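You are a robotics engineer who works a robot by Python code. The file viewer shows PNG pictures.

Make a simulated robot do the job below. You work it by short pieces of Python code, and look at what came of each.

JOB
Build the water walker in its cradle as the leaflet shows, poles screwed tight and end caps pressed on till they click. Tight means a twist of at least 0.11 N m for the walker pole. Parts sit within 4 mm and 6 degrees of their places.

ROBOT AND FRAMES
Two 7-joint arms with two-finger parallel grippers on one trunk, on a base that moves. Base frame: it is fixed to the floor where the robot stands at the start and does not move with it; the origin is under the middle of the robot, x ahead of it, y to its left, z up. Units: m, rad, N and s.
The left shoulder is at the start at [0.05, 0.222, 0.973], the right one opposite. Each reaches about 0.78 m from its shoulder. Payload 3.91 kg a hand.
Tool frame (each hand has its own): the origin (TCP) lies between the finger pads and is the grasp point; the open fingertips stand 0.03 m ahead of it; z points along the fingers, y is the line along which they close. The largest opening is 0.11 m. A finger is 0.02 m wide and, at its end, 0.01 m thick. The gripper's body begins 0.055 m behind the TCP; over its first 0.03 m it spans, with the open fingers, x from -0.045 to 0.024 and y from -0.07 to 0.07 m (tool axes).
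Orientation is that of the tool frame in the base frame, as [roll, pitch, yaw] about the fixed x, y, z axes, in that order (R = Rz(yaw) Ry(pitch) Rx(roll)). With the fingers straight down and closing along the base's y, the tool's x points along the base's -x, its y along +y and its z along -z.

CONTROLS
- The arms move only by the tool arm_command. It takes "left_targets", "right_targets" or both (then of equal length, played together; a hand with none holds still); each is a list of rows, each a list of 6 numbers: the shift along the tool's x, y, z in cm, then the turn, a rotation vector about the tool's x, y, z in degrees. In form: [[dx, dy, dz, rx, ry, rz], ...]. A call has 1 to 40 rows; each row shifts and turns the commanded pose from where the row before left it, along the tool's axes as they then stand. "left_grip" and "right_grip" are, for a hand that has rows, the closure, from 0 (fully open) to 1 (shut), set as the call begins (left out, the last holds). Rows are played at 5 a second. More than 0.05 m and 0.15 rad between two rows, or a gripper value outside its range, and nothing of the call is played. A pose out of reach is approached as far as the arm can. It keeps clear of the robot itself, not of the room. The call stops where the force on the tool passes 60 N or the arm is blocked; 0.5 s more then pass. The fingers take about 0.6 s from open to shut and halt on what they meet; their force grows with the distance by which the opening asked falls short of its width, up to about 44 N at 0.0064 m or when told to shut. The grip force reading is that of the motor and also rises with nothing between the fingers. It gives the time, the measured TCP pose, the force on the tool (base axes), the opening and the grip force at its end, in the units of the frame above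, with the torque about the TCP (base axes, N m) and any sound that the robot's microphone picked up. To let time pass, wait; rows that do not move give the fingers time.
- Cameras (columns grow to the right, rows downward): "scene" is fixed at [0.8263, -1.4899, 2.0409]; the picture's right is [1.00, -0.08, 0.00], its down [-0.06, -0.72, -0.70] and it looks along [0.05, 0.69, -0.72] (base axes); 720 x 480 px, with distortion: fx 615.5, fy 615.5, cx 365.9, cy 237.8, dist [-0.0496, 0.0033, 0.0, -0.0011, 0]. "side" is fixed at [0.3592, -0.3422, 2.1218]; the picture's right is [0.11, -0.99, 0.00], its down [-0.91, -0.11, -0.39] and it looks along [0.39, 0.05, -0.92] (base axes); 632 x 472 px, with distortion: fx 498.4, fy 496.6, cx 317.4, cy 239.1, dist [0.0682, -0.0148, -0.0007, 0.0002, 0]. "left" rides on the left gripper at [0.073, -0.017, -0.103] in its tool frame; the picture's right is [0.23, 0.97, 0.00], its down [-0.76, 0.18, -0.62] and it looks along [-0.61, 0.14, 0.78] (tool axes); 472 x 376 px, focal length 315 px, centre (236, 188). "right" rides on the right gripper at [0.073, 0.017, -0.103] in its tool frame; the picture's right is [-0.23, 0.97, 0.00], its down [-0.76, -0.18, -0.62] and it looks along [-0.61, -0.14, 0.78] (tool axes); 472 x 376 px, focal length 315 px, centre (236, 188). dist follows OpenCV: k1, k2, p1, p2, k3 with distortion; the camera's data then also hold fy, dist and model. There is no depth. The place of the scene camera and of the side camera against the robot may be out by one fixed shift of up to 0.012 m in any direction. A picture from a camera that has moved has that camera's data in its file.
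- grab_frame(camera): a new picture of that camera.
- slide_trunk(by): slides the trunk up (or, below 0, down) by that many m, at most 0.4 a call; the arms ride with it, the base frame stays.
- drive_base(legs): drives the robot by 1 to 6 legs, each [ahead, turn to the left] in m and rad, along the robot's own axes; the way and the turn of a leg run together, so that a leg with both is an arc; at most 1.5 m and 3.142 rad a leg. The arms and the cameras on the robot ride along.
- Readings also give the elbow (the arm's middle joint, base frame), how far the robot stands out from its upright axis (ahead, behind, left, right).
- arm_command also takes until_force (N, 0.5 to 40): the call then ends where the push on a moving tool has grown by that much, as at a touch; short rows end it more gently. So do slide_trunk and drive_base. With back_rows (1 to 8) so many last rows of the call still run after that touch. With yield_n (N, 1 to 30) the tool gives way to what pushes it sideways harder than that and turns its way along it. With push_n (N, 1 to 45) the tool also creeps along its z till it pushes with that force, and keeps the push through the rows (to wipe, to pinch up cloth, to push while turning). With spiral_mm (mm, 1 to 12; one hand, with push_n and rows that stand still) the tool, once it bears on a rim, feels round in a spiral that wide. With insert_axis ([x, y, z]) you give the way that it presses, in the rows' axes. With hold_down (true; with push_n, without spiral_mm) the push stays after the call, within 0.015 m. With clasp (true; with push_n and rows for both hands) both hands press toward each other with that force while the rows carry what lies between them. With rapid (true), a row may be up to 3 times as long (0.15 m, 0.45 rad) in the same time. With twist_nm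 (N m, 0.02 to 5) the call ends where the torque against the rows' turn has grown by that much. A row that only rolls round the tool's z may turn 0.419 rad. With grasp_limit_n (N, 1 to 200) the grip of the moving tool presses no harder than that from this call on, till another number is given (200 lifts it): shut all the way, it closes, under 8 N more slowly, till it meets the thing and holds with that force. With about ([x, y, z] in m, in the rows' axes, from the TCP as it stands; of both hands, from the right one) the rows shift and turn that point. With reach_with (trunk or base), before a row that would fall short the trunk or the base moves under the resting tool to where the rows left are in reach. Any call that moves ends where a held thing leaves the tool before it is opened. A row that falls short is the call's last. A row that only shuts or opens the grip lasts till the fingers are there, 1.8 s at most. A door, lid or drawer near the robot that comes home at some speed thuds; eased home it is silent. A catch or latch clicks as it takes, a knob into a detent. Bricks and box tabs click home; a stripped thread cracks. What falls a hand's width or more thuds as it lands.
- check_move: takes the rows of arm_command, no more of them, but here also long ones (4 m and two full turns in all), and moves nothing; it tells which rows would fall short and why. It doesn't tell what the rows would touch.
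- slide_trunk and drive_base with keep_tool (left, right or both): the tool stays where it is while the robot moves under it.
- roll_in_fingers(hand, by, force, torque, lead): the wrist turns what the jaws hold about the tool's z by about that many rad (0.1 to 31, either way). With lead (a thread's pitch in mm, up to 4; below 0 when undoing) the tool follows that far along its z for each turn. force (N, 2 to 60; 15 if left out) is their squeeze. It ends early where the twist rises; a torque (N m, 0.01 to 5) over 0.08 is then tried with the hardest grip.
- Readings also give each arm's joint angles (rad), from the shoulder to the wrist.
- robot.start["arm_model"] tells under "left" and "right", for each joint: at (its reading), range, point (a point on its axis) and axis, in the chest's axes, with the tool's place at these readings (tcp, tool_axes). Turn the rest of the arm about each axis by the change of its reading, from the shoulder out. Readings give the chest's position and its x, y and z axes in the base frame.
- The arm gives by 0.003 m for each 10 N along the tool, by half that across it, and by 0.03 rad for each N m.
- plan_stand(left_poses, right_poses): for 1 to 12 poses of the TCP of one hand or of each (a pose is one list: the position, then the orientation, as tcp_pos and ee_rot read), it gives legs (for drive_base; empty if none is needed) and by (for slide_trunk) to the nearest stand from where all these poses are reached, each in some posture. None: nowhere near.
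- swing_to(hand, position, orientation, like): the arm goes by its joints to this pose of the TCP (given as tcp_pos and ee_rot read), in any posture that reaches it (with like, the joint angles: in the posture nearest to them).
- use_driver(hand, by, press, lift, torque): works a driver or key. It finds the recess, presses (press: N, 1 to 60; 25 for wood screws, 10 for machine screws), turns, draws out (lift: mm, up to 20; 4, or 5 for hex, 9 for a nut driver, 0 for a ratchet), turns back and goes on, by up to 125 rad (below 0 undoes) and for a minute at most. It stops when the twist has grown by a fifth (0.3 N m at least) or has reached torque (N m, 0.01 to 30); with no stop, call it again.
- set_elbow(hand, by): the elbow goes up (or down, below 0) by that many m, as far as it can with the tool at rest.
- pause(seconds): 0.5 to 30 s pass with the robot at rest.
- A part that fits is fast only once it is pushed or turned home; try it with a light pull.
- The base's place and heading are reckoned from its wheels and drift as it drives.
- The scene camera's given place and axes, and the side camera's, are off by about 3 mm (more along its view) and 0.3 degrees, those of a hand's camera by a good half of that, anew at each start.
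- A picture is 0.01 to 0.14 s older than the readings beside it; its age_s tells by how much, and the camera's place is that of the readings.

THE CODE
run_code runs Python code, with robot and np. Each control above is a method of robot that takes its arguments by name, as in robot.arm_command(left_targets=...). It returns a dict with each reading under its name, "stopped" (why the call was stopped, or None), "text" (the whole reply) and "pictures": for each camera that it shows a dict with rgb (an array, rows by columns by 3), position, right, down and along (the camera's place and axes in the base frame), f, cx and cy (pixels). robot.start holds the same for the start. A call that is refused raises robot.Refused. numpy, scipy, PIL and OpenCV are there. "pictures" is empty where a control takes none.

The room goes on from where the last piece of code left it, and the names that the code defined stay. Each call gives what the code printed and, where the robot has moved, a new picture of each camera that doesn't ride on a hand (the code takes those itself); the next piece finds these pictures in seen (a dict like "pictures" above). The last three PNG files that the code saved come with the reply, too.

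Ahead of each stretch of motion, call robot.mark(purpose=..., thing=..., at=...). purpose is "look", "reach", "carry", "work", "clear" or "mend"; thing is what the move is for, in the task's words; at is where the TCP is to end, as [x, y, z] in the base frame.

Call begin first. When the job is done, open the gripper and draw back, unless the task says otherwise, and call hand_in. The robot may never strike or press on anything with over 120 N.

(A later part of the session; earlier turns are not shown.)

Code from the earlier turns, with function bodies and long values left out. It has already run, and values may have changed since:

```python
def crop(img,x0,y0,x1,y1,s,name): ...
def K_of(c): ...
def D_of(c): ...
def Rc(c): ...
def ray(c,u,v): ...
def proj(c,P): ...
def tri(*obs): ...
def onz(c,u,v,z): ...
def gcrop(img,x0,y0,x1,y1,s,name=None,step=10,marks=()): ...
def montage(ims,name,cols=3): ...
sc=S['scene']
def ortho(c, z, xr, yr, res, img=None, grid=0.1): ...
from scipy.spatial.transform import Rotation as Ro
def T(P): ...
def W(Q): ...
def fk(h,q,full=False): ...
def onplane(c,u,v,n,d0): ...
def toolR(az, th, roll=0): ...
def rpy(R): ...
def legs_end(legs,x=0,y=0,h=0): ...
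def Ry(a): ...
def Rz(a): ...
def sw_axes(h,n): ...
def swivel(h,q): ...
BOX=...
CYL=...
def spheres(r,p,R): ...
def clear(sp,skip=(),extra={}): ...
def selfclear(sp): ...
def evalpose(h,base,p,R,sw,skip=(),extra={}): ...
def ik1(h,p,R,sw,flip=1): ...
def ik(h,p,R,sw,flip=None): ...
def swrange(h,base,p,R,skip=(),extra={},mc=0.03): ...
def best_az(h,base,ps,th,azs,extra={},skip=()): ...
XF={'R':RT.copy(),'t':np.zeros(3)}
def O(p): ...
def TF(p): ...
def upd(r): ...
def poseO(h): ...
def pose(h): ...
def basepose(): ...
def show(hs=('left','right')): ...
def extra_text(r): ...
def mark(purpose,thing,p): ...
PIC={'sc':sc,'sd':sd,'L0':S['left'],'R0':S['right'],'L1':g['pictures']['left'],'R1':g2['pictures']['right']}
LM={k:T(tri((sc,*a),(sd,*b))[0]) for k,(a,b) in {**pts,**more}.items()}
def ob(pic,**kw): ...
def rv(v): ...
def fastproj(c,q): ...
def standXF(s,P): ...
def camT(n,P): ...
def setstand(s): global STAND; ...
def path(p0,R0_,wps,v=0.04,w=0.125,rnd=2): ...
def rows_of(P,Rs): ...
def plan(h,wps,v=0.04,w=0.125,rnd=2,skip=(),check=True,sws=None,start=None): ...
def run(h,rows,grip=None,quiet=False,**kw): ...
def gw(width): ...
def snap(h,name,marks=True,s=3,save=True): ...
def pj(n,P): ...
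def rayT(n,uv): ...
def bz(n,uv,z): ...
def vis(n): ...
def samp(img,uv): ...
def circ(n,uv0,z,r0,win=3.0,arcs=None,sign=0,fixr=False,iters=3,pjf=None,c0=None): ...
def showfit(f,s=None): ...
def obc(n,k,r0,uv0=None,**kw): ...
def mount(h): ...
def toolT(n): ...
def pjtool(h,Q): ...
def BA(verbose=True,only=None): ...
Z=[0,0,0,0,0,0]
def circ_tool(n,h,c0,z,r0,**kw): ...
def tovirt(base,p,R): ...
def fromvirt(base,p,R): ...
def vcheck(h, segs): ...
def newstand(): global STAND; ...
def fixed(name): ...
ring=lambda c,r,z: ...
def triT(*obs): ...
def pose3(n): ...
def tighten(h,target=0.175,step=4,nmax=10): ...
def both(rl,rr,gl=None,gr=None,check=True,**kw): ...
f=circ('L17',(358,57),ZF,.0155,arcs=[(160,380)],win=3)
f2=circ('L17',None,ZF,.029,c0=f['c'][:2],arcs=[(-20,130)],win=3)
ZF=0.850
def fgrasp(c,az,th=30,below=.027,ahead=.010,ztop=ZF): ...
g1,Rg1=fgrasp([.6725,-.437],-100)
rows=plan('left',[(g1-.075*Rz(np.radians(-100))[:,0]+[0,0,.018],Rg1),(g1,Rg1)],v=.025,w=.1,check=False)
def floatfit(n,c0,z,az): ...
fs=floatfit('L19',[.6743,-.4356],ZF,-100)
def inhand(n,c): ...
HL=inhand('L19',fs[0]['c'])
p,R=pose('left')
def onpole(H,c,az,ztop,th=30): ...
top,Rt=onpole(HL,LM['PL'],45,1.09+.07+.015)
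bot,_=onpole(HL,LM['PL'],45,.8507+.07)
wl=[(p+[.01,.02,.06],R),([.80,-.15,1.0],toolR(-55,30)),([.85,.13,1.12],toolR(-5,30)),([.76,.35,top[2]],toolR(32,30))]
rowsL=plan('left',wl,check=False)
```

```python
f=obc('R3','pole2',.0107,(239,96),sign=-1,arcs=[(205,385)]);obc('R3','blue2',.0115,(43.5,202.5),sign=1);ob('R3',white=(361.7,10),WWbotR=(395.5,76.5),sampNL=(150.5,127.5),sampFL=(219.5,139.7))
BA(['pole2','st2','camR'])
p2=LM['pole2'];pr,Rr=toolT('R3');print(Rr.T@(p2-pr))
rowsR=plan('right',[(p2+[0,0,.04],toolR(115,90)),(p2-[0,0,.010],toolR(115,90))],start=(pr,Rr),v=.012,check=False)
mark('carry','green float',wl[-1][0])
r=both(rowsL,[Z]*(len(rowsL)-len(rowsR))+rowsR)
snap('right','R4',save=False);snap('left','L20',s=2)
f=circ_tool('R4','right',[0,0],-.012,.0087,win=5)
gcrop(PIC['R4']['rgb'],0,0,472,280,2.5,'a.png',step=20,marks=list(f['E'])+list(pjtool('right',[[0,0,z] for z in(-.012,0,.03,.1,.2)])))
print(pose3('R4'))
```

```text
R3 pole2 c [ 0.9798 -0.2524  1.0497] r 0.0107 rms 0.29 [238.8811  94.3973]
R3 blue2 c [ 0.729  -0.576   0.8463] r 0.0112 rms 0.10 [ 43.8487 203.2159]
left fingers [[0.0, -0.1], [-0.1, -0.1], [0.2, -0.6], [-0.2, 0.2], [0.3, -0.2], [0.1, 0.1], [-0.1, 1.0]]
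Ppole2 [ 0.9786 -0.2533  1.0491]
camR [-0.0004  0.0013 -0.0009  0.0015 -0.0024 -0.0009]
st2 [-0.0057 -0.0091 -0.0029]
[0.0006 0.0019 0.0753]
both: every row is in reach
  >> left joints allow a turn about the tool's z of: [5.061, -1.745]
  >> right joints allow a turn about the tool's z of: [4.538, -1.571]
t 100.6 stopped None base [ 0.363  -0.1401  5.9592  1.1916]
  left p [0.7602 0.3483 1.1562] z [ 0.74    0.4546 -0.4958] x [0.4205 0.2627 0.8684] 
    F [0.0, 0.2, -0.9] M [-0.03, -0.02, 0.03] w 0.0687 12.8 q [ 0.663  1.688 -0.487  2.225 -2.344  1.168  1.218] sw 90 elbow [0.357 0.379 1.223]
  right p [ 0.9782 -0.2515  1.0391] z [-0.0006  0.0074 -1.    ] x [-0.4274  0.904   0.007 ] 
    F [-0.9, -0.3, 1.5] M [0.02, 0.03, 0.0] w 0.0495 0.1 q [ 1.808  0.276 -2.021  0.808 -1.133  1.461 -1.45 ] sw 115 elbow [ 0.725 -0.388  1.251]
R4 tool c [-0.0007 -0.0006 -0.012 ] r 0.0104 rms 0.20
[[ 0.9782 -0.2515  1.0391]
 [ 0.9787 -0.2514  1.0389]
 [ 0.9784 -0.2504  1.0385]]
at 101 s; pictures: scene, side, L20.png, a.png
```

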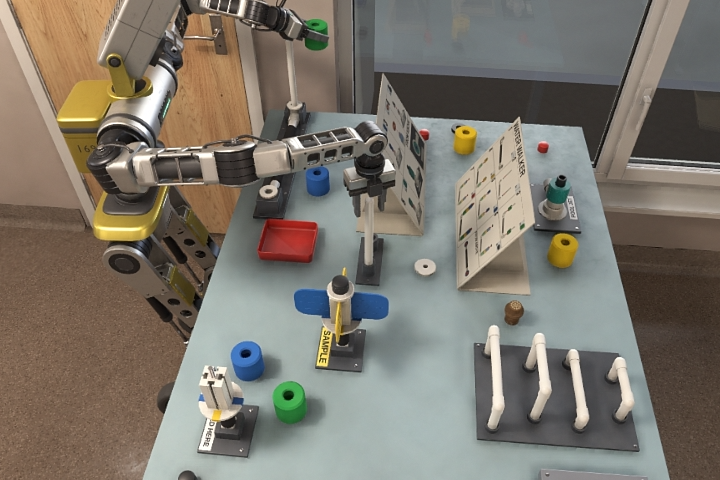

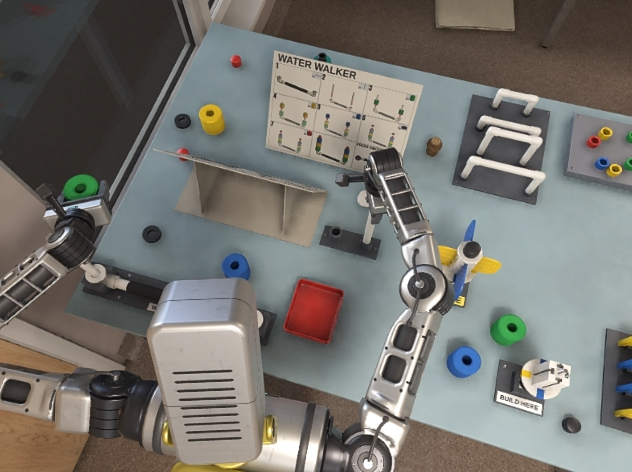

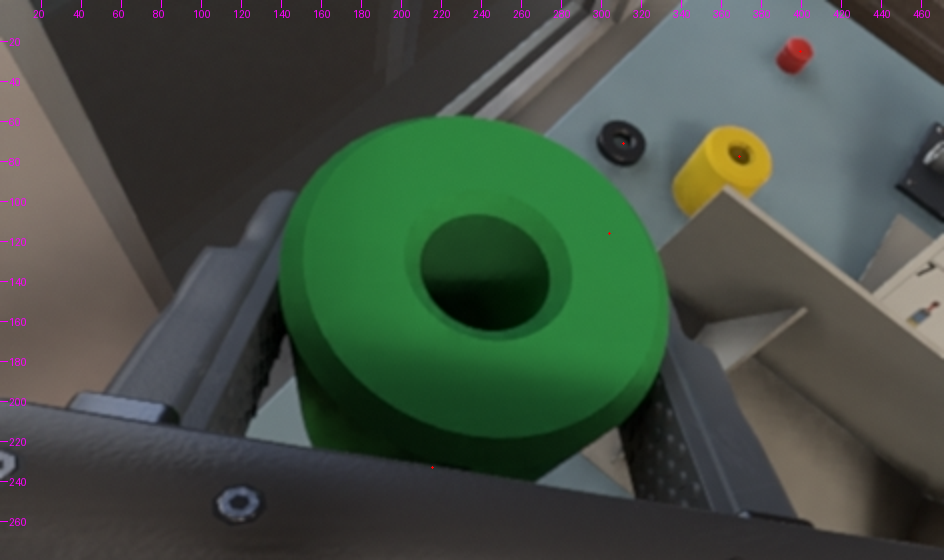

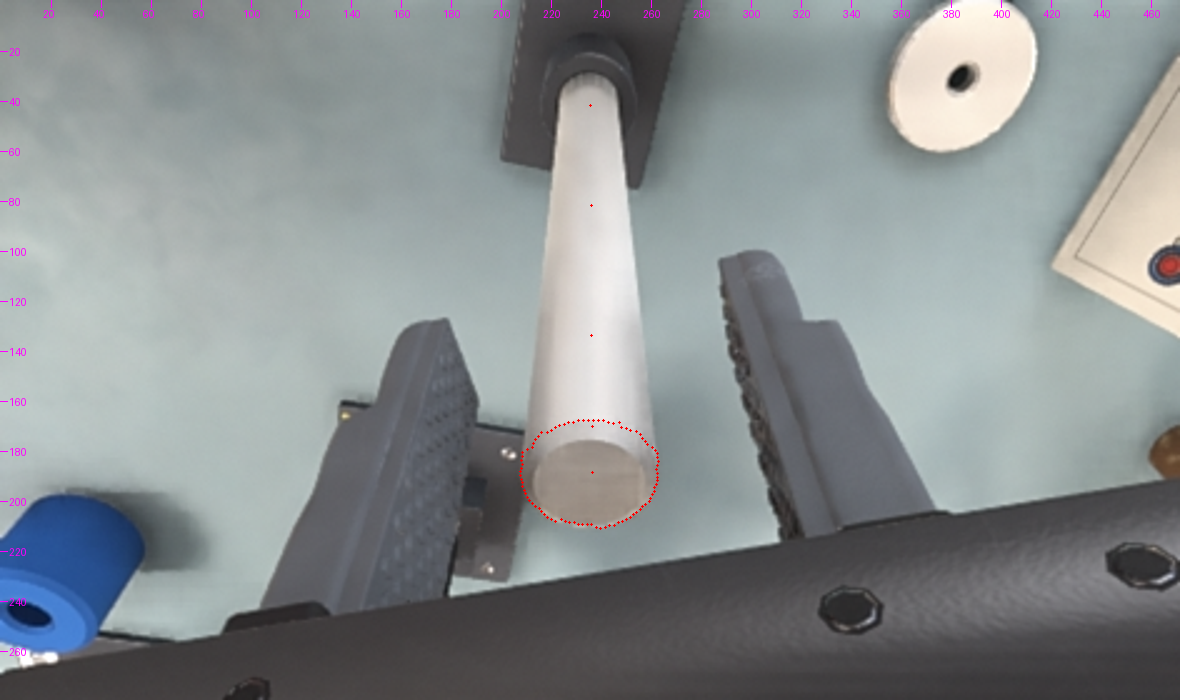

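```python
mark('reach','walker pole',p2-[0,0,.010])
r=run('right',[[-.18,-.08,0,0,-.35,0],Z,Z,Z],grip=1,grasp_limit_n=20)
sRp=LM['sockR']
mark('carry','walker pole',[*sRp[:2],1.085])
CYL.pop('pole2')
p,R=pose('right')
wr=[(p+[0,0,.065],R),([.93,-.22,1.125],toolR(118,90)),([sRp[0]+.01,sRp[1]-.008,1.127],toolR(128,90)),([*sRp[:2],1.119],toolR(130,90))]
rows=plan('right',wr,v=.03,sws=[90,115])
for az in (130,140,150,160):
    print(az,vcheck('right',[(None,[*sRp[:2],1.119],toolR(120,90)),(None,[*sRp[:2],1.119],toolR(az,90)),(None,[*sRp[:2],1.08],toolR(az,90)),(None,[*sRp[:2],1.08],toolR(30,90)),(None,[*sRp[:2],1.08],toolR(-70,90))]))
```

```text
>> right joints allow a turn about the tool's z of: [4.538, -1.571]
t 101.9 stopped None base [ 0.363  -0.14    5.965   1.1916]
  right p [ 0.98   -0.2548  1.0377] z [ 0.0003 -0.0043 -1.    ] x [-0.4284  0.9036 -0.004 ] 
    F [-0.3, 0.7, 0.7] M [0.0, 0.02, 0.0] w 0.0275 0.0 q [ 1.806  0.269 -2.025  0.799 -1.138  1.466 -1.454] sw 115 elbow [ 0.728 -0.389  1.253]
  sw 90 arm 0.182 PJ5 @0 | grip 0.103 PJ5 @0 | self 0.025 mg 0.24 @7 Dmax 0.557 qend [ 1.76  0.   -1.36  1.7  -1.35  1.75 -0.43] unreach []
  sw 115 arm 0.182 PJ5 @0 | grip 0.103 PJ5 @0 | self 0.024 mg 0.42 @18 Dmax 0.557 qend [ 2.08  0.02 -1.66  1.7  -1.07  1.44 -0.54] unreach []
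  n 18 check: every row is in reach
130 every row is in reach
140 every row is in reach
150 every row is in reach
160 every row is in reach
at 102 s; pictures: scene, side
```

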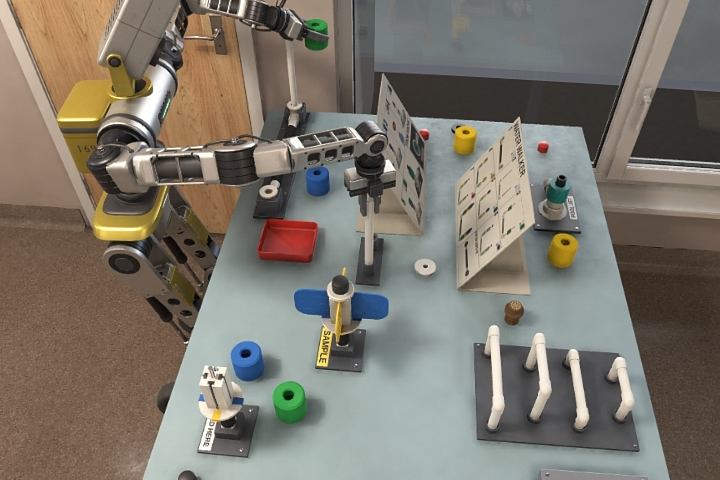

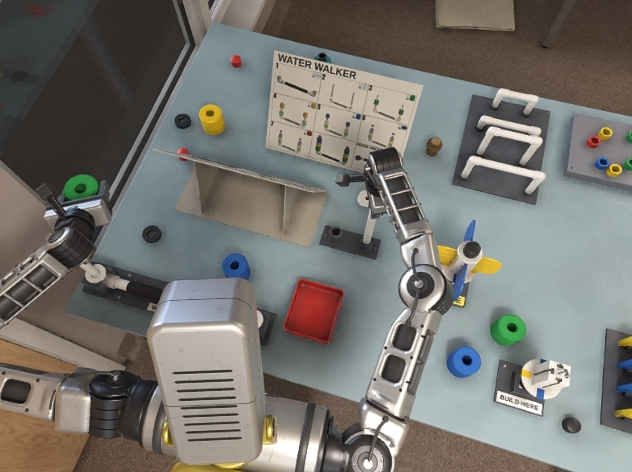

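```python
snap('right','R5',save=False)
f=circ_tool('R5','right',[0,0],-.0115,.0106,win=4,arcs=[(-60,60),(130,240)])
gcrop(PIC['R5']['rgb'],150,0,320,240,3,'a.png',step=20,marks=list(f['E'])+list(pjtool('right',[[0,0,z] for z in(-.012,0,.03,.1,.2)])))
for az in (170,180,200,250):
    print(az,vcheck('right',[(None,[*sRp[:2],1.119],toolR(120,90)),(None,[*sRp[:2],1.119],toolR(az,90)),(None,[*sRp[:2],1.08],toolR(az,90)),(None,[*sRp[:2],1.08],toolR(90,90)),(None,[*sRp[:2],1.08],toolR(-70,90))]))
    print(az,vcheck('right',[(None,[*sRp[:2],1.119],toolR(120,90)),(None,[*sRp[:2],1.08],toolR(120,90)),(None,[*sRp[:2],1.08],toolR(az,90))]))
```

```text
R5 tool c [ 0.0011  0.0001 -0.0115] r 0.0102 rms 0.23
170 every row is in reach
170 every row is in reach
180 every row is in reach
180 every row is in reach
200 every row is in reach
200 every row is in reach
250 every row is in reach
250 every row is in reach
at 102 s; pictures: scene, side, a.png
```

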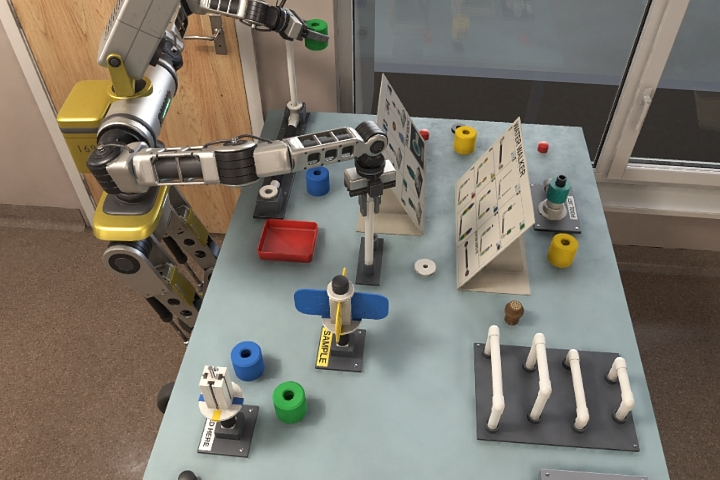

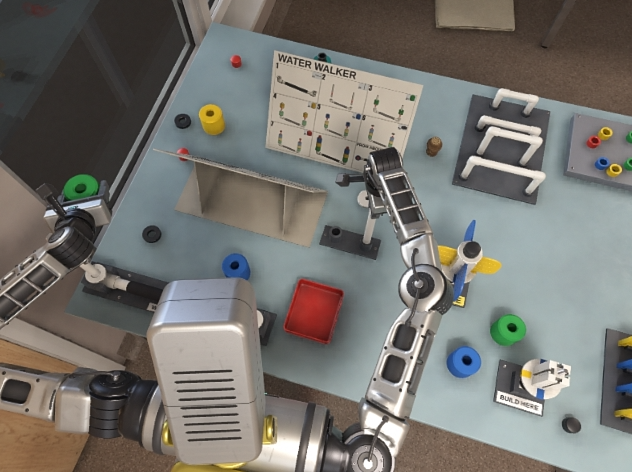

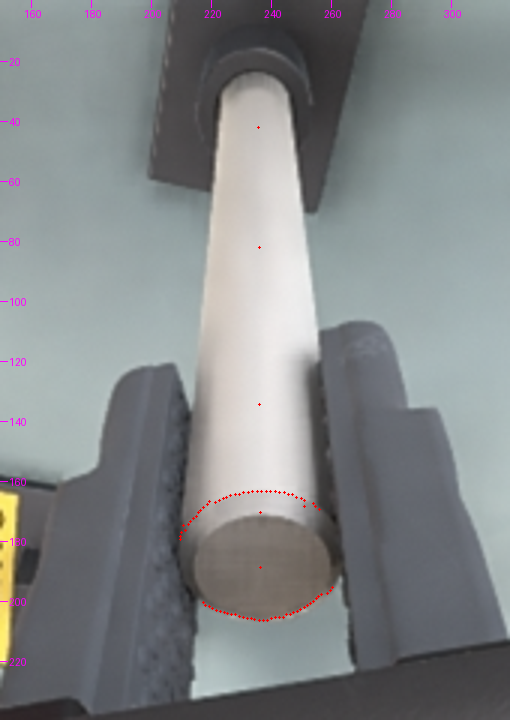

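```python
wr=[(p+[0,0,.07],R),([.93,-.22,1.127],toolR(135,90)),([sRp[0]+.008,sRp[1]-.006,1.127],toolR(245,90)),([*sRp[:2],1.118],toolR(250,90))]
rows=plan('right',wr,v=.025,w=.135,sws=[90,115])
r=run('right',[Z]+rows)
snap('right','R6',save=False)
f=obc('R6','sockR',.0265,sign=-1,arcs=[(285,385),(105,200)],win=4)
BA(['sockR','sockL','st2'])
pr,Rr=toolT('R6');print('socket in tool',Rr.T@(LM['sockR']-pr),Rr.T@[0,0,-1]);print(pose3('R6'))
ft=circ_tool('R6','right',[0.001,0],.248,.0107,sign=-1,arcs=[(-60,80)],fixr=True)
gcrop(PIC['R6']['rgb'],180,0,290,70,8,'b.png',marks=np.vstack([f['E'],ft['E']]))
```

```text
sw 90 arm 0.182 PJ5 @0 | grip 0.103 PJ5 @0 | self 0.018 mg 0.23 @8 Dmax 0.559 qend [ 1.76  0.   -1.36  1.7  -1.35  1.75 -2.52] unreach []
  sw 115 arm 0.182 PJ5 @0 | grip 0.103 PJ5 @0 | self 0.018 mg 0.42 @4 Dmax 0.559 qend [ 2.08  0.02 -1.66  1.7   2.07 -1.44  0.51] unreach []
  n 23 check: every row is in reach
  >> right joints allow a turn about the tool's z of: [4.712, -0.349]
t 107.5 stopped None base [ 0.363  -0.1399  5.965   1.1916]
  right p [ 0.6649 -0.0244  1.1188] z [ 0.0034 -0.0012 -1.    ] x [-0.3445 -0.9388  0.    ] 
    F [-0.7, 0.2, -1.3] M [0.01, 0.01, 0.0] w 0.0201 21.0 q [ 2.005  0.007 -1.581  1.682 -1.141  1.52  -2.594] sw 109 elbow [ 0.702 -0.312  1.317]
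R6 sockR c [ 0.6666 -0.0296  0.8502] r 0.0262 rms 0.10 [231.9383  21.0993]
left fingers [[0.0, -0.1], [-0.1, -0.1], [0.2, -0.6], [-0.2, 0.2], [0.3, -0.2], [0.1, 0.1], [-0.1, 1.0]]
PsockL [0.6648 0.4118 0.85  ]
PsockR [ 0.6665 -0.0293  0.8501]
st2 [-0.0056 -0.0093 -0.003 ]
socket in tool [ 0.0046 -0.003   0.2688] [-0.0006  0.0016  1.    ]
[[ 0.6648 -0.0242  1.1187]
 [ 0.6651 -0.0239  1.1197]
 [ 0.665  -0.0236  1.1189]]
R6 tool c [ 0.0024 -0.0006  0.248 ] r 0.0107 rms 0.09
at 107 s; pictures: scene, side, b.png
```

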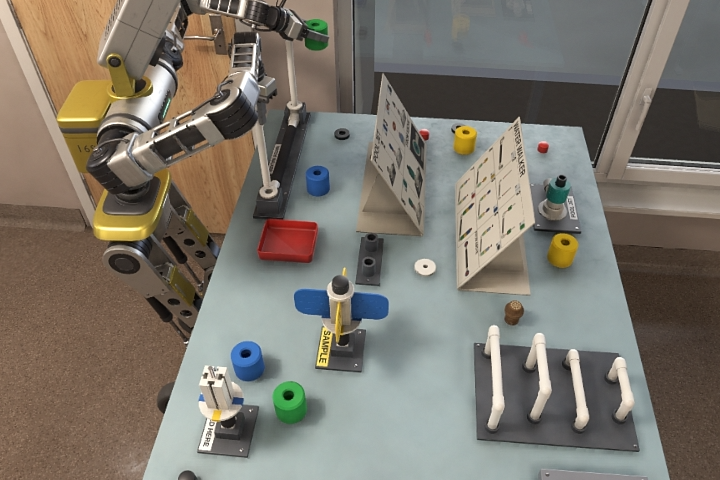

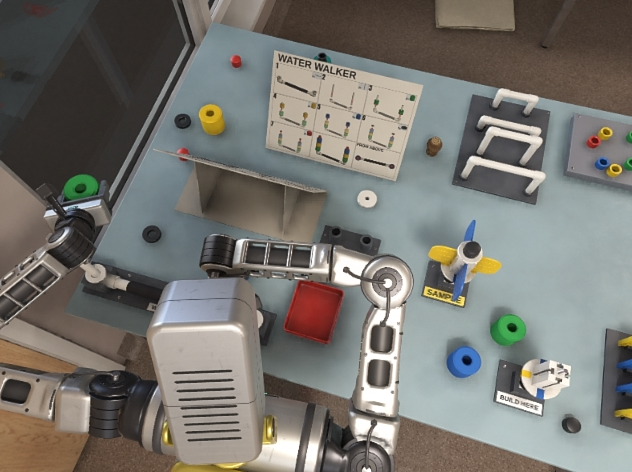

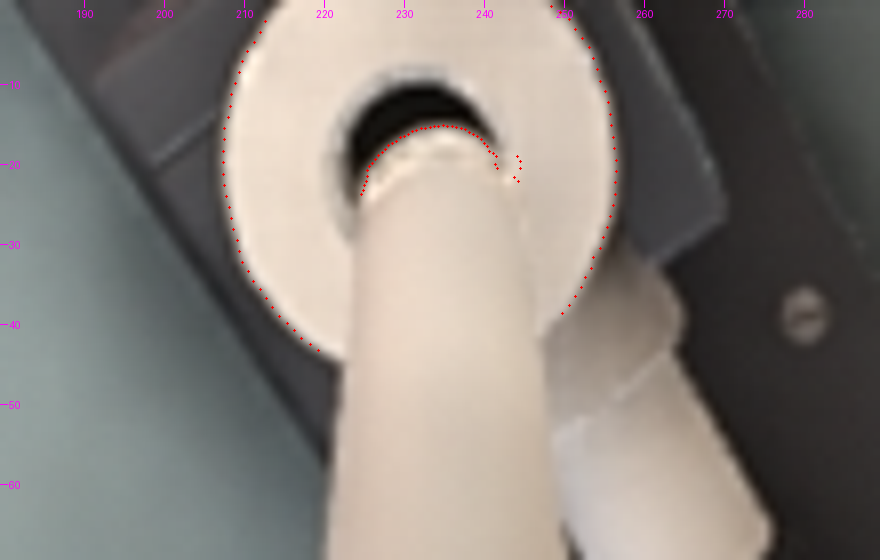

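```python
r=run('right',[[.24,-.25,1.0,0,0,0],[0,0,.8,0,0,0]]+[[0,0,.2,0,0,0]]*12,until_force=3)
snap('right','R7',save=False);P3=pose3('R7').mean(0);print(P3,'tip z',P3[2]-.248)
gcrop(PIC['R7']['rgb'],150,0,320,240,2.5,'b.png')
```

```text
>> right joints allow a turn about the tool's z of: [5.236, -0.349]
  >> stopped in row 12 (right hand): the force on the tool changed by as much as was asked; the commanded pose now lies on the row's line, as far along as the tool got
t 110.8 stopped stopped in row 12 (right hand): the force on the tool changed by as much as was asked; the commanded pose now lies on the row's line, as far along as the tool got base [ 0.3628 -0.1401  5.9671  1.1911]
  right p [ 0.6683 -0.0282  1.0849] z [-0.0024  0.0009 -1.    ] x [-0.3473 -0.9378 -0.    ] 
    F [-0.5, -1.4, 0.1] M [0.16, 0.11, -0.03] w 0.0201 21.4 q [ 1.958  0.019 -1.648  1.731 -1.196  1.447 -2.58 ] sw 109 elbow [ 0.71  -0.315  1.303]
[ 0.668  -0.0287  1.0845] tip z 0.8365287567014512
at 111 s; pictures: scene, side, b.png
```

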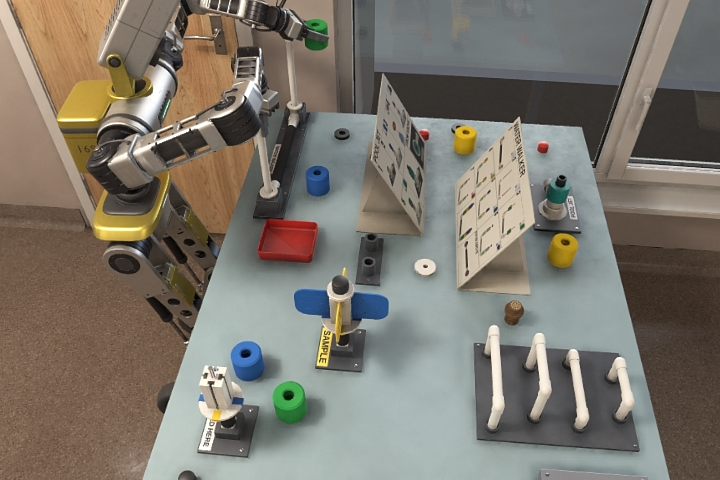

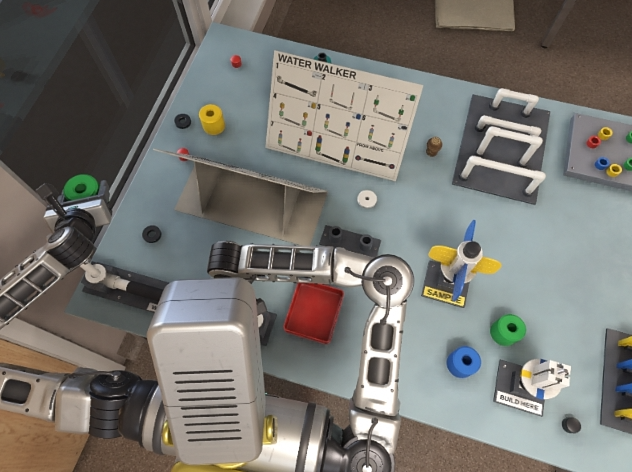

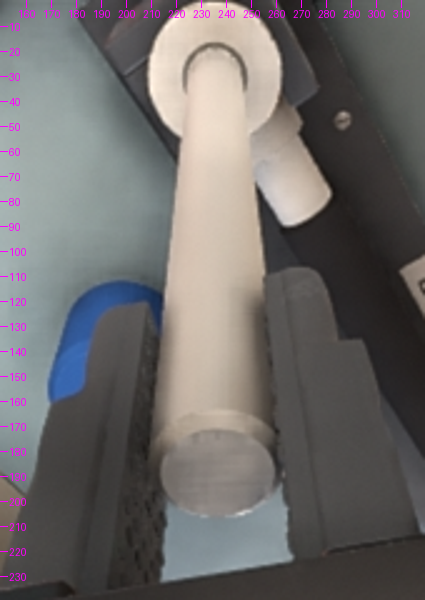

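```python
mark('work','walker pole',[*sRp[:2],1.079])
r=run('right',[[.1,.1,0,0,0,3],[0,0,0,0,0,8],[0,0,0,0,0,8]]+[[0,0,0,0,0,12]]*22+[[0,0,0,0,0,8]],grip=1,grasp_limit_n=16,push_n=3.5,twist_nm=0.11)
assert not r['stopped']
snap('right','R8',save=False);print(pose3('R8').mean(0))
r=run('right',[Z],grip=gw(.032),quiet=True)
r=run('right',[[0,0,-.2,0,0,-8]]+[[0,0,0,0,0,-22.9]]*12+[[0,0,0,0,0,-8]])
snap('right','R9',save=False);print(pose3('R9').mean(0))
for n in('R7','R8','R9'): f=circ_tool(n,'right',[0,0],-.0115,.0106,win=4,arcs=[(-60,60),(130,240)])
montage([gcrop(PIC[n]['rgb'],150,0,320,240,2.5) for n in('R8','R9')],'b.png',2)
```

```text
>> right joints allow a turn about the tool's z of: [0.698, -5.585]
t 116.4 stopped None base [ 0.3627 -0.14    5.9614  1.1912]
  right p [ 0.6661 -0.0298  1.0839] z [ 0.0059  0.0022 -1.    ] x [ 0.7515 -0.6597  0.003 ] 
    F [-0.2, -0.6, 3.2] M [0.0, 0.05, 0.04] w 0.0205 18.0 q [ 2.637 -0.258 -2.241  1.74  -0.312  0.911  1.923] sw 166 elbow [ 0.572 -0.251  1.433]
[ 0.666  -0.029   1.0832]
  >> right joints allow a turn about the tool's z of: [0.698, -5.585]
  >> right joints allow a turn about the tool's z of: [6.283, -0.524]
t 120.1 stopped None base [ 0.3634 -0.1403  5.9671  1.1898]
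  right p [ 0.6666 -0.0293  1.0829] z [ 0.0022  0.0013 -1.    ] x [-0.3445 -0.9388 -0.002 ] 
    F [0.1, -0.9, 0.3] M [0.02, -0.01, 0.0] w 0.0324 0.0 q [ 1.861  0.021 -1.557  1.738 -1.285  1.543 -2.541] sw 102 elbow [ 0.719 -0.316  1.276]
[ 0.6668 -0.0292  1.083 ]
R7 tool c [ 0.001   0.0001 -0.0115] r 0.0102 rms 0.23
R8 tool c [ 0.0007  0.0001 -0.0115] r 0.0103 rms 0.19
R9 tool c [ 0.0004 -0.0008 -0.0115] r 0.0104 rms 0.13
at 120 s; pictures: scene, side, b.png
```

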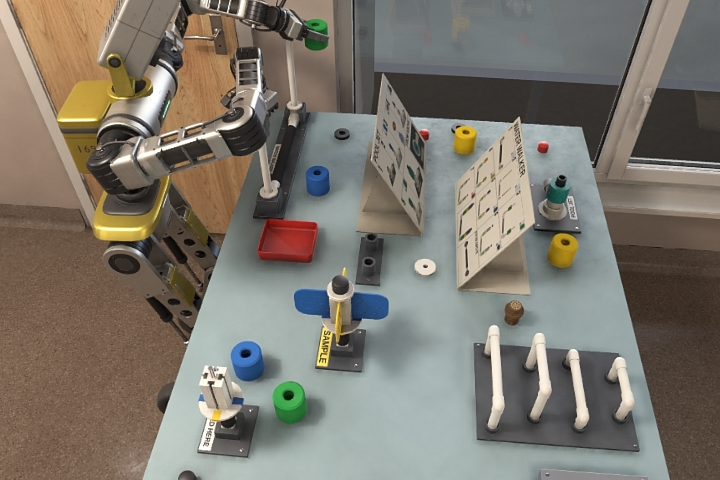

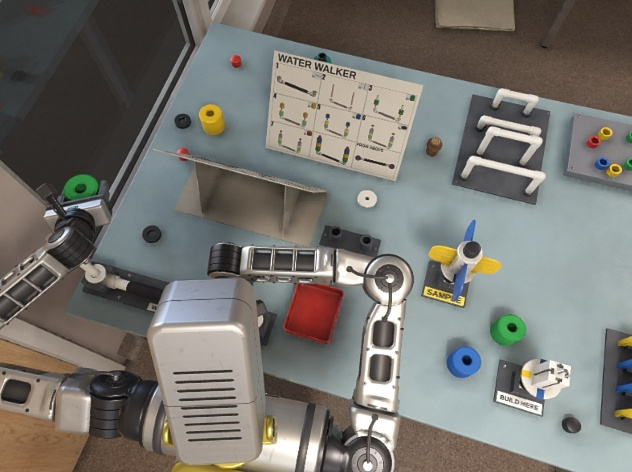

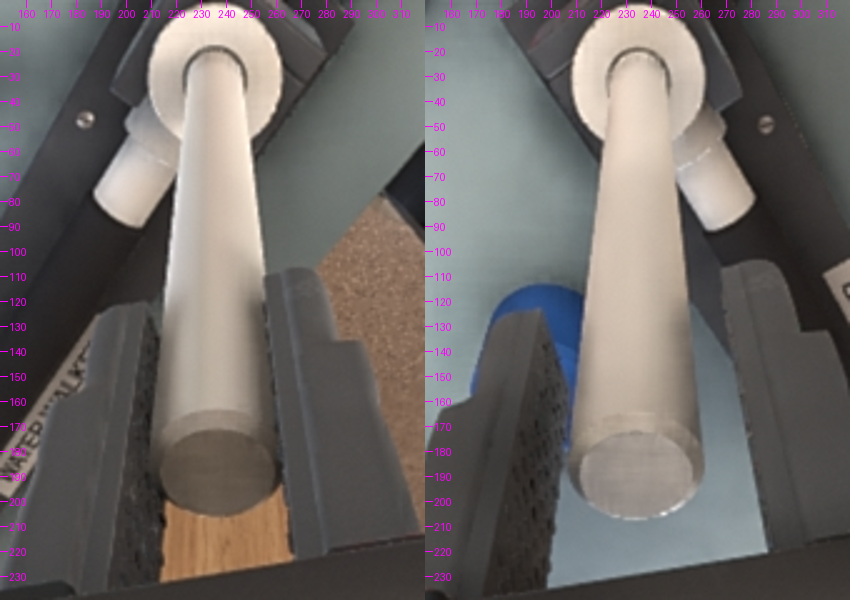

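```python
for k in range(2):
    r=run('right',[Z],grip=1,grasp_limit_n=16,quiet=True)
    r=run('right',[[0,0,0,0,0,3]]+[[0,0,0,0,0,8.47]]*34,push_n=3,twist_nm=0.11)
    if r['stopped']: break
    r=run('right',[Z],grip=gw(.032),quiet=True)
    r=run('right',[[0,0,-.2,0,0,-8]]+[[0,0,0,0,0,-22.9]]*12+[[0,0,0,0,0,-8]])
snap('right','R10',save=False);print(pose3('R10').mean(0))
f=circ_tool('R10','right',[0,0],-.0115,.0106,win=4,arcs=[(-60,60),(130,240)])
gcrop(PIC['R10']['rgb'],150,0,320,240,2.5,'b.png')
```

```text
>> right joints allow a turn about the tool's z of: [6.283, -0.524]
  >> right joints allow a turn about the tool's z of: [1.222, -5.585]
t 129.0 stopped None base [ 0.3631 -0.1401  5.9671  1.1898]
  right p [ 0.6669 -0.0293  1.0822] z [ 0.0052  0.0029 -1.    ] x [ 0.7488 -0.6628  0.002 ] 
    F [0.9, -0.9, 3.0] M [-0.04, -0.05, 0.0] w 0.0202 13.0 q [ 2.447 -0.131 -2.08   1.745 -0.648  1.012  2.18 ] sw 149 elbow [ 0.625 -0.28   1.408]
  >> right joints allow a turn about the tool's z of: [1.222, -5.585]
  >> right joints allow a turn about the tool's z of: [6.283, -0.524]
t 132.9 stopped None base [ 0.3634 -0.1402  5.9671  1.19  ]
  right p [ 0.6669 -0.0298  1.0832] z [ 0.0009  0.0007 -1.    ] x [-0.3454 -0.9384 -0.001 ] 
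    F [-0.4, -1.6, 0.4] M [0.02, -0.01, 0.03] w 0.0322 0.1 q [ 1.798  0.019 -1.503  1.74  -1.339  1.602 -2.522] sw 97 elbow [ 0.72  -0.315  1.261]
  >> right joints allow a turn about the tool's z of: [6.283, -0.524]
  >> right joints allow a turn about the tool's z of: [1.222, -5.585]
t 141.9 stopped None base [ 0.3632 -0.1401  5.9671  1.19  ]
  right p [ 0.6654 -0.0284  1.0821] z [ 0.0052  0.0028 -1.    ] x [ 0.7442 -0.668   0.002 ] 
    F [1.1, -0.2, 3.5] M [-0.01, -0.01, 0.02] w 0.0202 13.4 q [ 2.304 -0.063 -1.958  1.747 -0.846  1.121  2.323] sw 137 elbow [ 0.657 -0.299  1.382]
  >> right joints allow a turn about the tool's z of: [1.222, -5.585]
  >> right joints allow a turn about the tool's z of: [6.283, -0.524]
t 145.6 stopped None base [ 0.3638 -0.1408  5.9671  1.1922]
  right p [ 0.6675 -0.0294  1.0825] z [-0.001   0.0047 -1.    ] x [-0.3567 -0.9342 -0.004 ] 
    F [0.8, 0.3, 1.0] M [0.01, 0.01, -0.02] w 0.0326 0.2 q [ 1.74   0.017 -1.456  1.74  -1.384  1.653 -2.501] sw 93 elbow [ 0.725 -0.312  1.246]
[ 0.6671 -0.0293  1.0831]
R10 tool c [ 0.0008 -0.0003 -0.0115] r 0.0086 rms 0.16
at 146 s; pictures: scene, side, b.png
```

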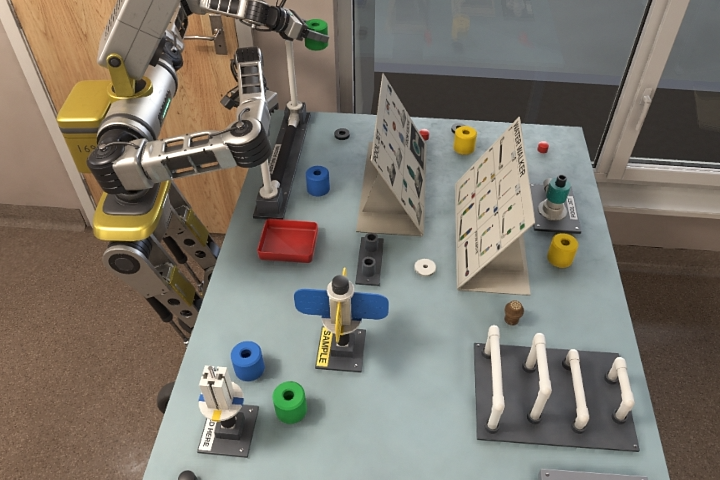

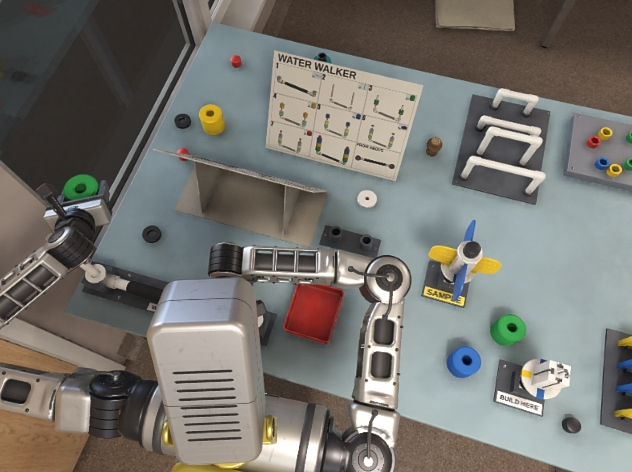

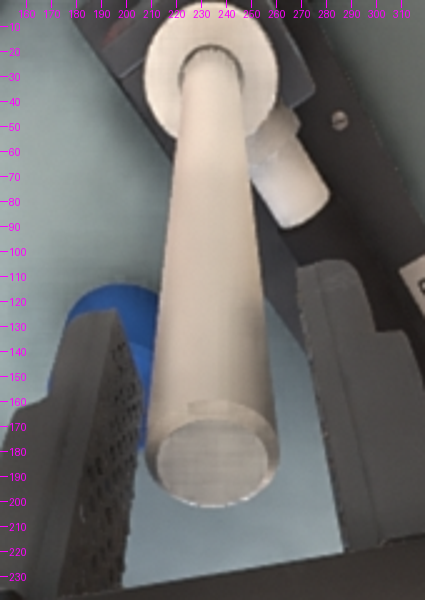

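```python
r=run('right',[Z],grip=1,grasp_limit_n=19,quiet=True)
r=run('right',[[0,0,0,0,0,3]]+[[0,0,0,0,0,8]]*18+[[0,0,0,0,0,4]]*10,push_n=3,twist_nm=0.13)
tighten('right',step=6,nmax=7,target=.165)
```

```text
>> right joints allow a turn about the tool's z of: [6.283, -0.524]
  >> right joints allow a turn about the tool's z of: [2.967, -3.665]
t 152.8 stopped None base [ 0.3636 -0.1408  5.9671  1.1922]
  right p [ 0.6663 -0.0291  1.0812] z [ 0.0055  0.0027 -1.    ] x [0.4673 0.8841 0.005 ] 
    F [0.2, -0.1, 3.4] M [0.01, -0.03, 0.09] w 0.0203 16.5 q [ 1.958  0.019 -1.653  1.745 -1.204  1.436  0.707] sw 110 elbow [ 0.709 -0.311  1.303]
0 [0.04, 0.01, 0.12] [1.0, 0.5, 3.4] 0.801 None []
1 [0.01, -0.1, 0.15] [0.4, -0.4, 5.1] 0.908 None []
2 [-0.05, -0.16, 0.19] [1.0, -1.0, 4.8] 1.009 None []
at 155 s; pictures: scene, side
```

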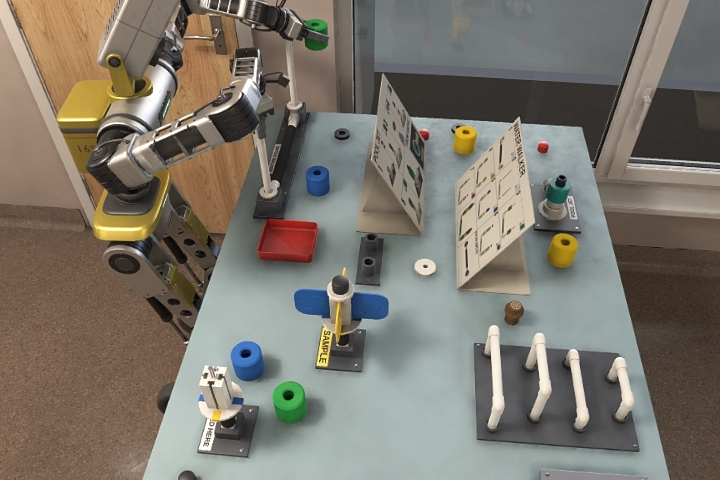

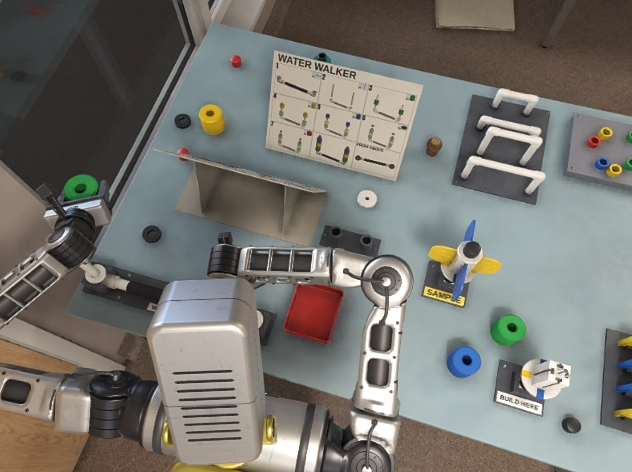

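```python
LM['PR']=np.array([.6666,-.0292,1.088]);CYL['PR']=(.6666,-.0292,.011,1.09)
rod=triT(('R1',(142,211)),('sd',(566,373)),('sc',(212,369)));print('rod',rod)
print('sample',triT(('sc',(340,281)),('sd',(472,248)),('R2',(60,176))))
print('fin blue near top',triT(('sc',(297,290)),('R1',(287,153)),('R2',(41,102))),'bottom',triT(('sc',(298,309)),('R2',(56,88))))
print('fin yel -v top',triT(('sc',(338.5,330)),('sd',(499,265)),('R2',(27,166))))
ims=[]
for n,box in(('R1',(115,130,200,225)),('sd',(505,345,590,415)),('sc',(185,355,260,440))):
    mk=np.vstack([pj(n,ring(rod,.046,.935)),pj(n,ring(rod,.03,1.015)[::3])])
    ims.append(gcrop(PIC[n]['rgb'],*box,5,marks=mk))
montage(ims,'a.png',3)
```

```text
rod [ 0.7193 -0.7322  1.0269]
sample [ 0.9385 -0.4979  1.034 ]
fin blue near top [ 0.8347 -0.4955  0.9821] bottom [ 0.8406 -0.5023  0.9305]
fin yel -v top [ 0.9437 -0.5824  0.9779]
at 155 s; pictures: a.png
```

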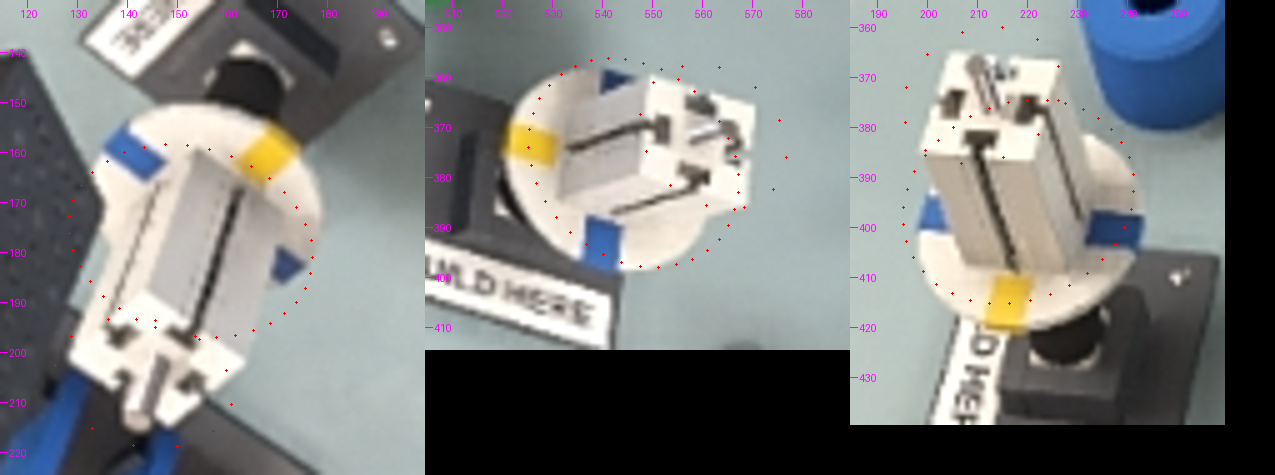

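```python
a_sc,a_sd=fixed('scene'),fixed('side')
def outline(h):
    p,R=pose(h);Q=[[x,y,z] for x in(-.045,.024) for y in(-.06,.06) for z in(-.055,-.085,-.105)]+[[.073,(.017 if h=='right' else -.017),-.103],[0,0,-.19],[0,0,0]]
    return p+np.array(Q)@R.T
ims=[]
for h,n,a in(('right','sc',a_sc),('left','sc',a_sc),('left','sd',a_sd)):
    uv=pj(n,outline(h));c=uv.mean(0).astype(int);ims.append(gcrop(np.clip(a*1.2,0,255),c[0]-40,max(0,c[1]-45),c[0]+40,max(0,c[1]-45)+90,6,marks=uv))
montage(ims,'a.png',3)
p,R=TF(robot.start['right_tcp_pos']),XF['R'].T@Ro.from_euler('xyz',robot.start['right_ee_rot']).as_matrix()
Q=[[x,y,z] for x in(-.045,.024) for y in(-.06,.06) for z in(-.055,-.085,-.105)]+[[.073,.017,-.103],[0,0,-.19],[0,0,0]]
gcrop(sc['rgb'],115,35,195,150,7,'b.png',marks=pj('sc',p+np.array(Q)@R.T))
```

```text
at 155 s; pictures: a.png, b.png
```

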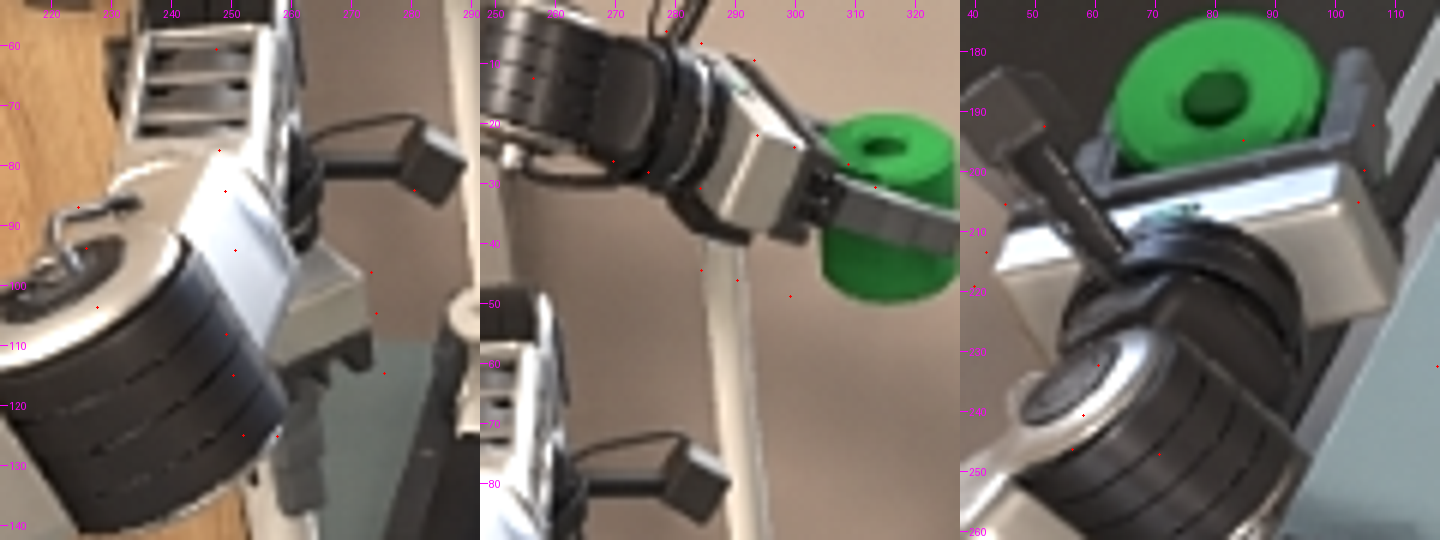

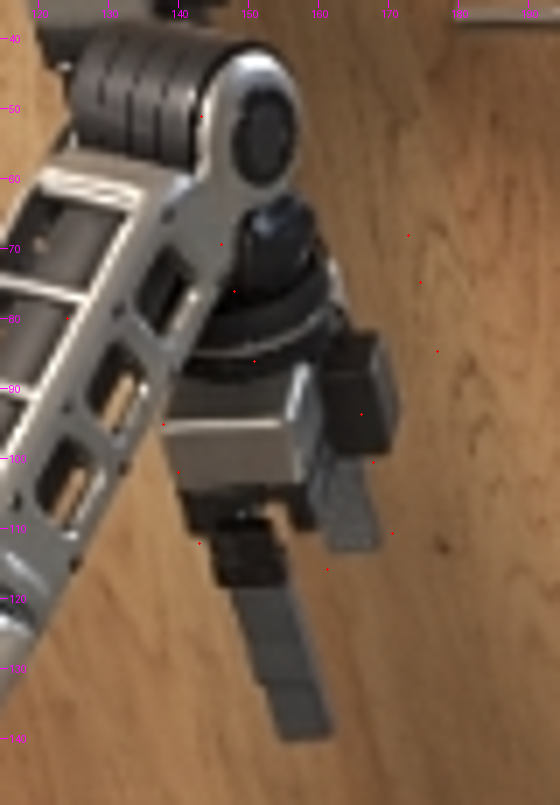

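```python
GP=np.array([[x,y,z,0.002] for x in(-.024,0,.024) for y in np.linspace(-.064,.064,7) for z in(-.055,-.078,-.1)]+[[-.045,y,z,.002] for y in(-.02,0,.02) for z in(-.06,-.08,-.102)]+[[0,0,-.115,.04],[0,0,-.15,.042],[.078,.017,-.112,.018],[.078,-.017,-.112,.018]])
BOX.pop('build');CYL['bcol']=(.722,-.73,.036,1.03);CYL['bdisc']=(.722,-.73,.049,.92)
BOX['finu']=([.83,-.505,.91],[1.045,-.49,.995]);BOX['finv']=([.93,-.59,.91],[.948,-.405,.995]);CYL['sample']=(.9385,-.498,.049,1.04)
for k in('blue1','blue2','green2','yel1'): CYL[k]=(*LM[k][:2],.035,.85)
CYL['yel2']=(1.5,-.146,.035,.85)
print(LM['green2'],LM['blue2'])
g2,Rg2=fgrasp(LM['green2'],-55,38,below=.021,ahead=.013)
d=Rz(np.radians(-55))[:,0]
pre2=g2-.03*d+[0,0,.075]
p,R=pose('right')
wr=[(p+[0,0,.065],R),(p+[.045,-.05,.07],toolR(38,85)),([.77,-.42,1.13],toolR(-20,55)),(g2-.04*d+[0,0,.24],Rg2),(pre2,Rg2)]
plan('right',wr+[(g2,Rg2)],sws=[30,50,70,90,110],skip=['green2','PR']);rowsR=plan('right',wr,check=False)
f=circ('L20',None,toolT('L20')[0][2]+(toolT('L20')[1]@HL[0])[2],.031,c0=(toolT('L20')[0]+toolT('L20')[1]@HL[0])[:2],arcs=[(120,300)]);print(inhand('L20',f['c']),HL,f['r'])
# the left pole's place from the hand that screwed it, in the present frame
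print([pose3(n).mean(0) for n in('L13','L14','L15')],LM['sockL'])
```

```text
[ 0.8415 -0.6702  0.8454] [ 0.7256 -0.5755  0.8455]
  sw 30 arm 0.039 finu @26 | grip 0.011 blue2 @26 | self -0.000 mg -0.68 @9 Dmax 0.434 qend [-0.01  0.45  0.3   1.61 -0.25 -1.12 -2.22] unreach []
  sw 50 arm 0.039 finu @26 | grip 0.011 blue2 @26 | self 0.018 mg -0.39 @9 Dmax 0.434 qend [-0.07  0.69  0.08  1.61 -0.13 -1.17 -1.94] unreach []
  sw 70 arm 0.039 finu @26 | grip 0.011 blue2 @26 | self 0.018 mg -0.07 @9 Dmax 0.434 qend [-0.05  0.94 -0.18  1.61  0.   -1.18 -1.67] unreach []
  sw 90 arm 0.039 finu @26 | grip 0.011 blue2 @26 | self 0.018 mg 0.12 @13 Dmax 0.434 qend [ 0.14  1.17 -0.59  1.61  0.13 -1.17 -1.39] unreach []
  sw 110 arm 0.039 finu @26 | grip 0.011 blue2 @26 | self 0.018 mg 0.12 @13 Dmax 0.434 qend [ 0.8   1.31 -1.46  1.61  0.26 -1.12 -1.11] unreach []
  n 26 check: every row is in reach
(array([ 0.0216,  0.0002, -0.005 ]), array([ 0.8689,  0.0029, -0.4951])) (array([ 0.0215,  0.0004, -0.0051]), array([ 0.8685, -0.    , -0.4958])) 0.031156805599499585
[array([0.6648, 0.4121, 1.0729]), array([0.6651, 0.4108, 1.0738]), array([0.6652, 0.4107, 1.0731])] [0.6648 0.4118 0.85  ]
at 155 s; pictures: scene, side
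```

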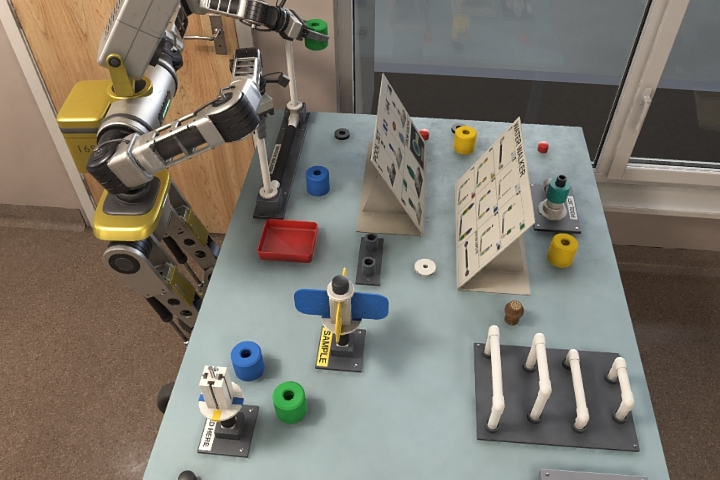

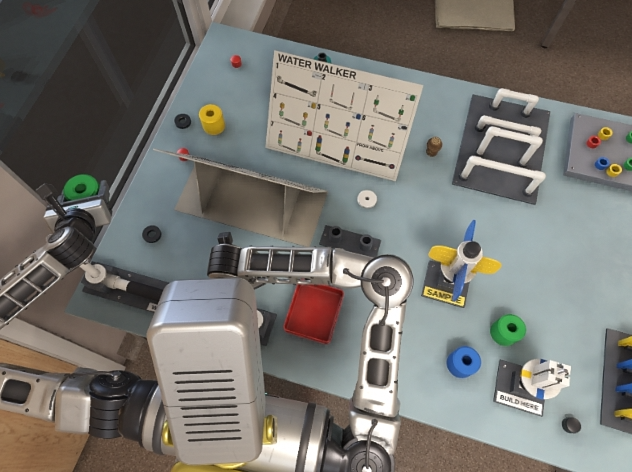

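```python
LM['PL']=np.array([.665,.411,1.089])
mark('clear','walker pole',p+[0,0,.065])
r=run('right',[Z],grip=gw(.04),quiet=True)
top,Rt=onpole(HL,LM['PL'],45,1.173)
rowsL=plan('left',[(top,Rt)],v=.02,w=.06,start=toolT('L20'),check=False)
mark('reach','green float',g2)
r=both([Z]*(len(rowsR)-len(rowsL))+rowsL,rowsR,None,gw(.096))
snap('right','R11',s=2);snap('left','L21',save=False)
pl,Rl=toolT('L21');pl=pose3('L21').mean(0);print('float top',pl+Rl@HL[0],'axis',Rl@HL[1])
a_sc,a_sd=fixed('scene'),fixed('side')
montage([gcrop(a,int(pj(n,LM['PL'])[0])-35,max(0,int(pj(n,LM['PL'])[1])-45),int(pj(n,LM['PL'])[0])+30,int(pj(n,LM['PL'])[1])+20,7,marks=pj(n,[LM['PL']+[0,0,z] for z in(0,.014,.084)])) for n,a in(('sc',a_sc),('sd',a_sd))],'a.png',2)
```

```text
>> right joints allow a turn about the tool's z of: [2.618, -4.014]
both: every row is in reach
  >> left joints allow a turn about the tool's z of: [5.061, -1.745]
  >> right joints allow a turn about the tool's z of: [0.873, -5.061]
t 161.2 stopped None base [ 0.3638 -0.1408  5.9614  1.1923]
  left p [0.6606 0.4056 1.1512] z [ 0.6186  0.6109 -0.4941] x [0.3493 0.3494 0.8694] 
    F [0.5, -0.3, 0.1] M [0.0, -0.01, -0.03] w 0.0687 12.3 q [ 0.824  2.143 -0.845  2.358 -2.349  0.967  1.489] sw 108 elbow [0.262 0.332 1.302]
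  right p [ 0.8194 -0.6357  0.9104] z [ 0.4536 -0.6462 -0.6137] x [ 0.3543 -0.5012  0.7895] 
    F [-0.3, -0.3, 0.0] M [0.03, 0.0, 0.01] w 0.0966 0.0 q [ 1.623  1.428 -2.211  1.901 -2.756  1.253  2.035] sw 112 elbow [ 0.523 -0.643  1.183]
float top [0.6654 0.4096 1.1726] axis [-0.0047  0.0015  1.    ]
at 161 s; pictures: scene, side, R11.png, a.png
```

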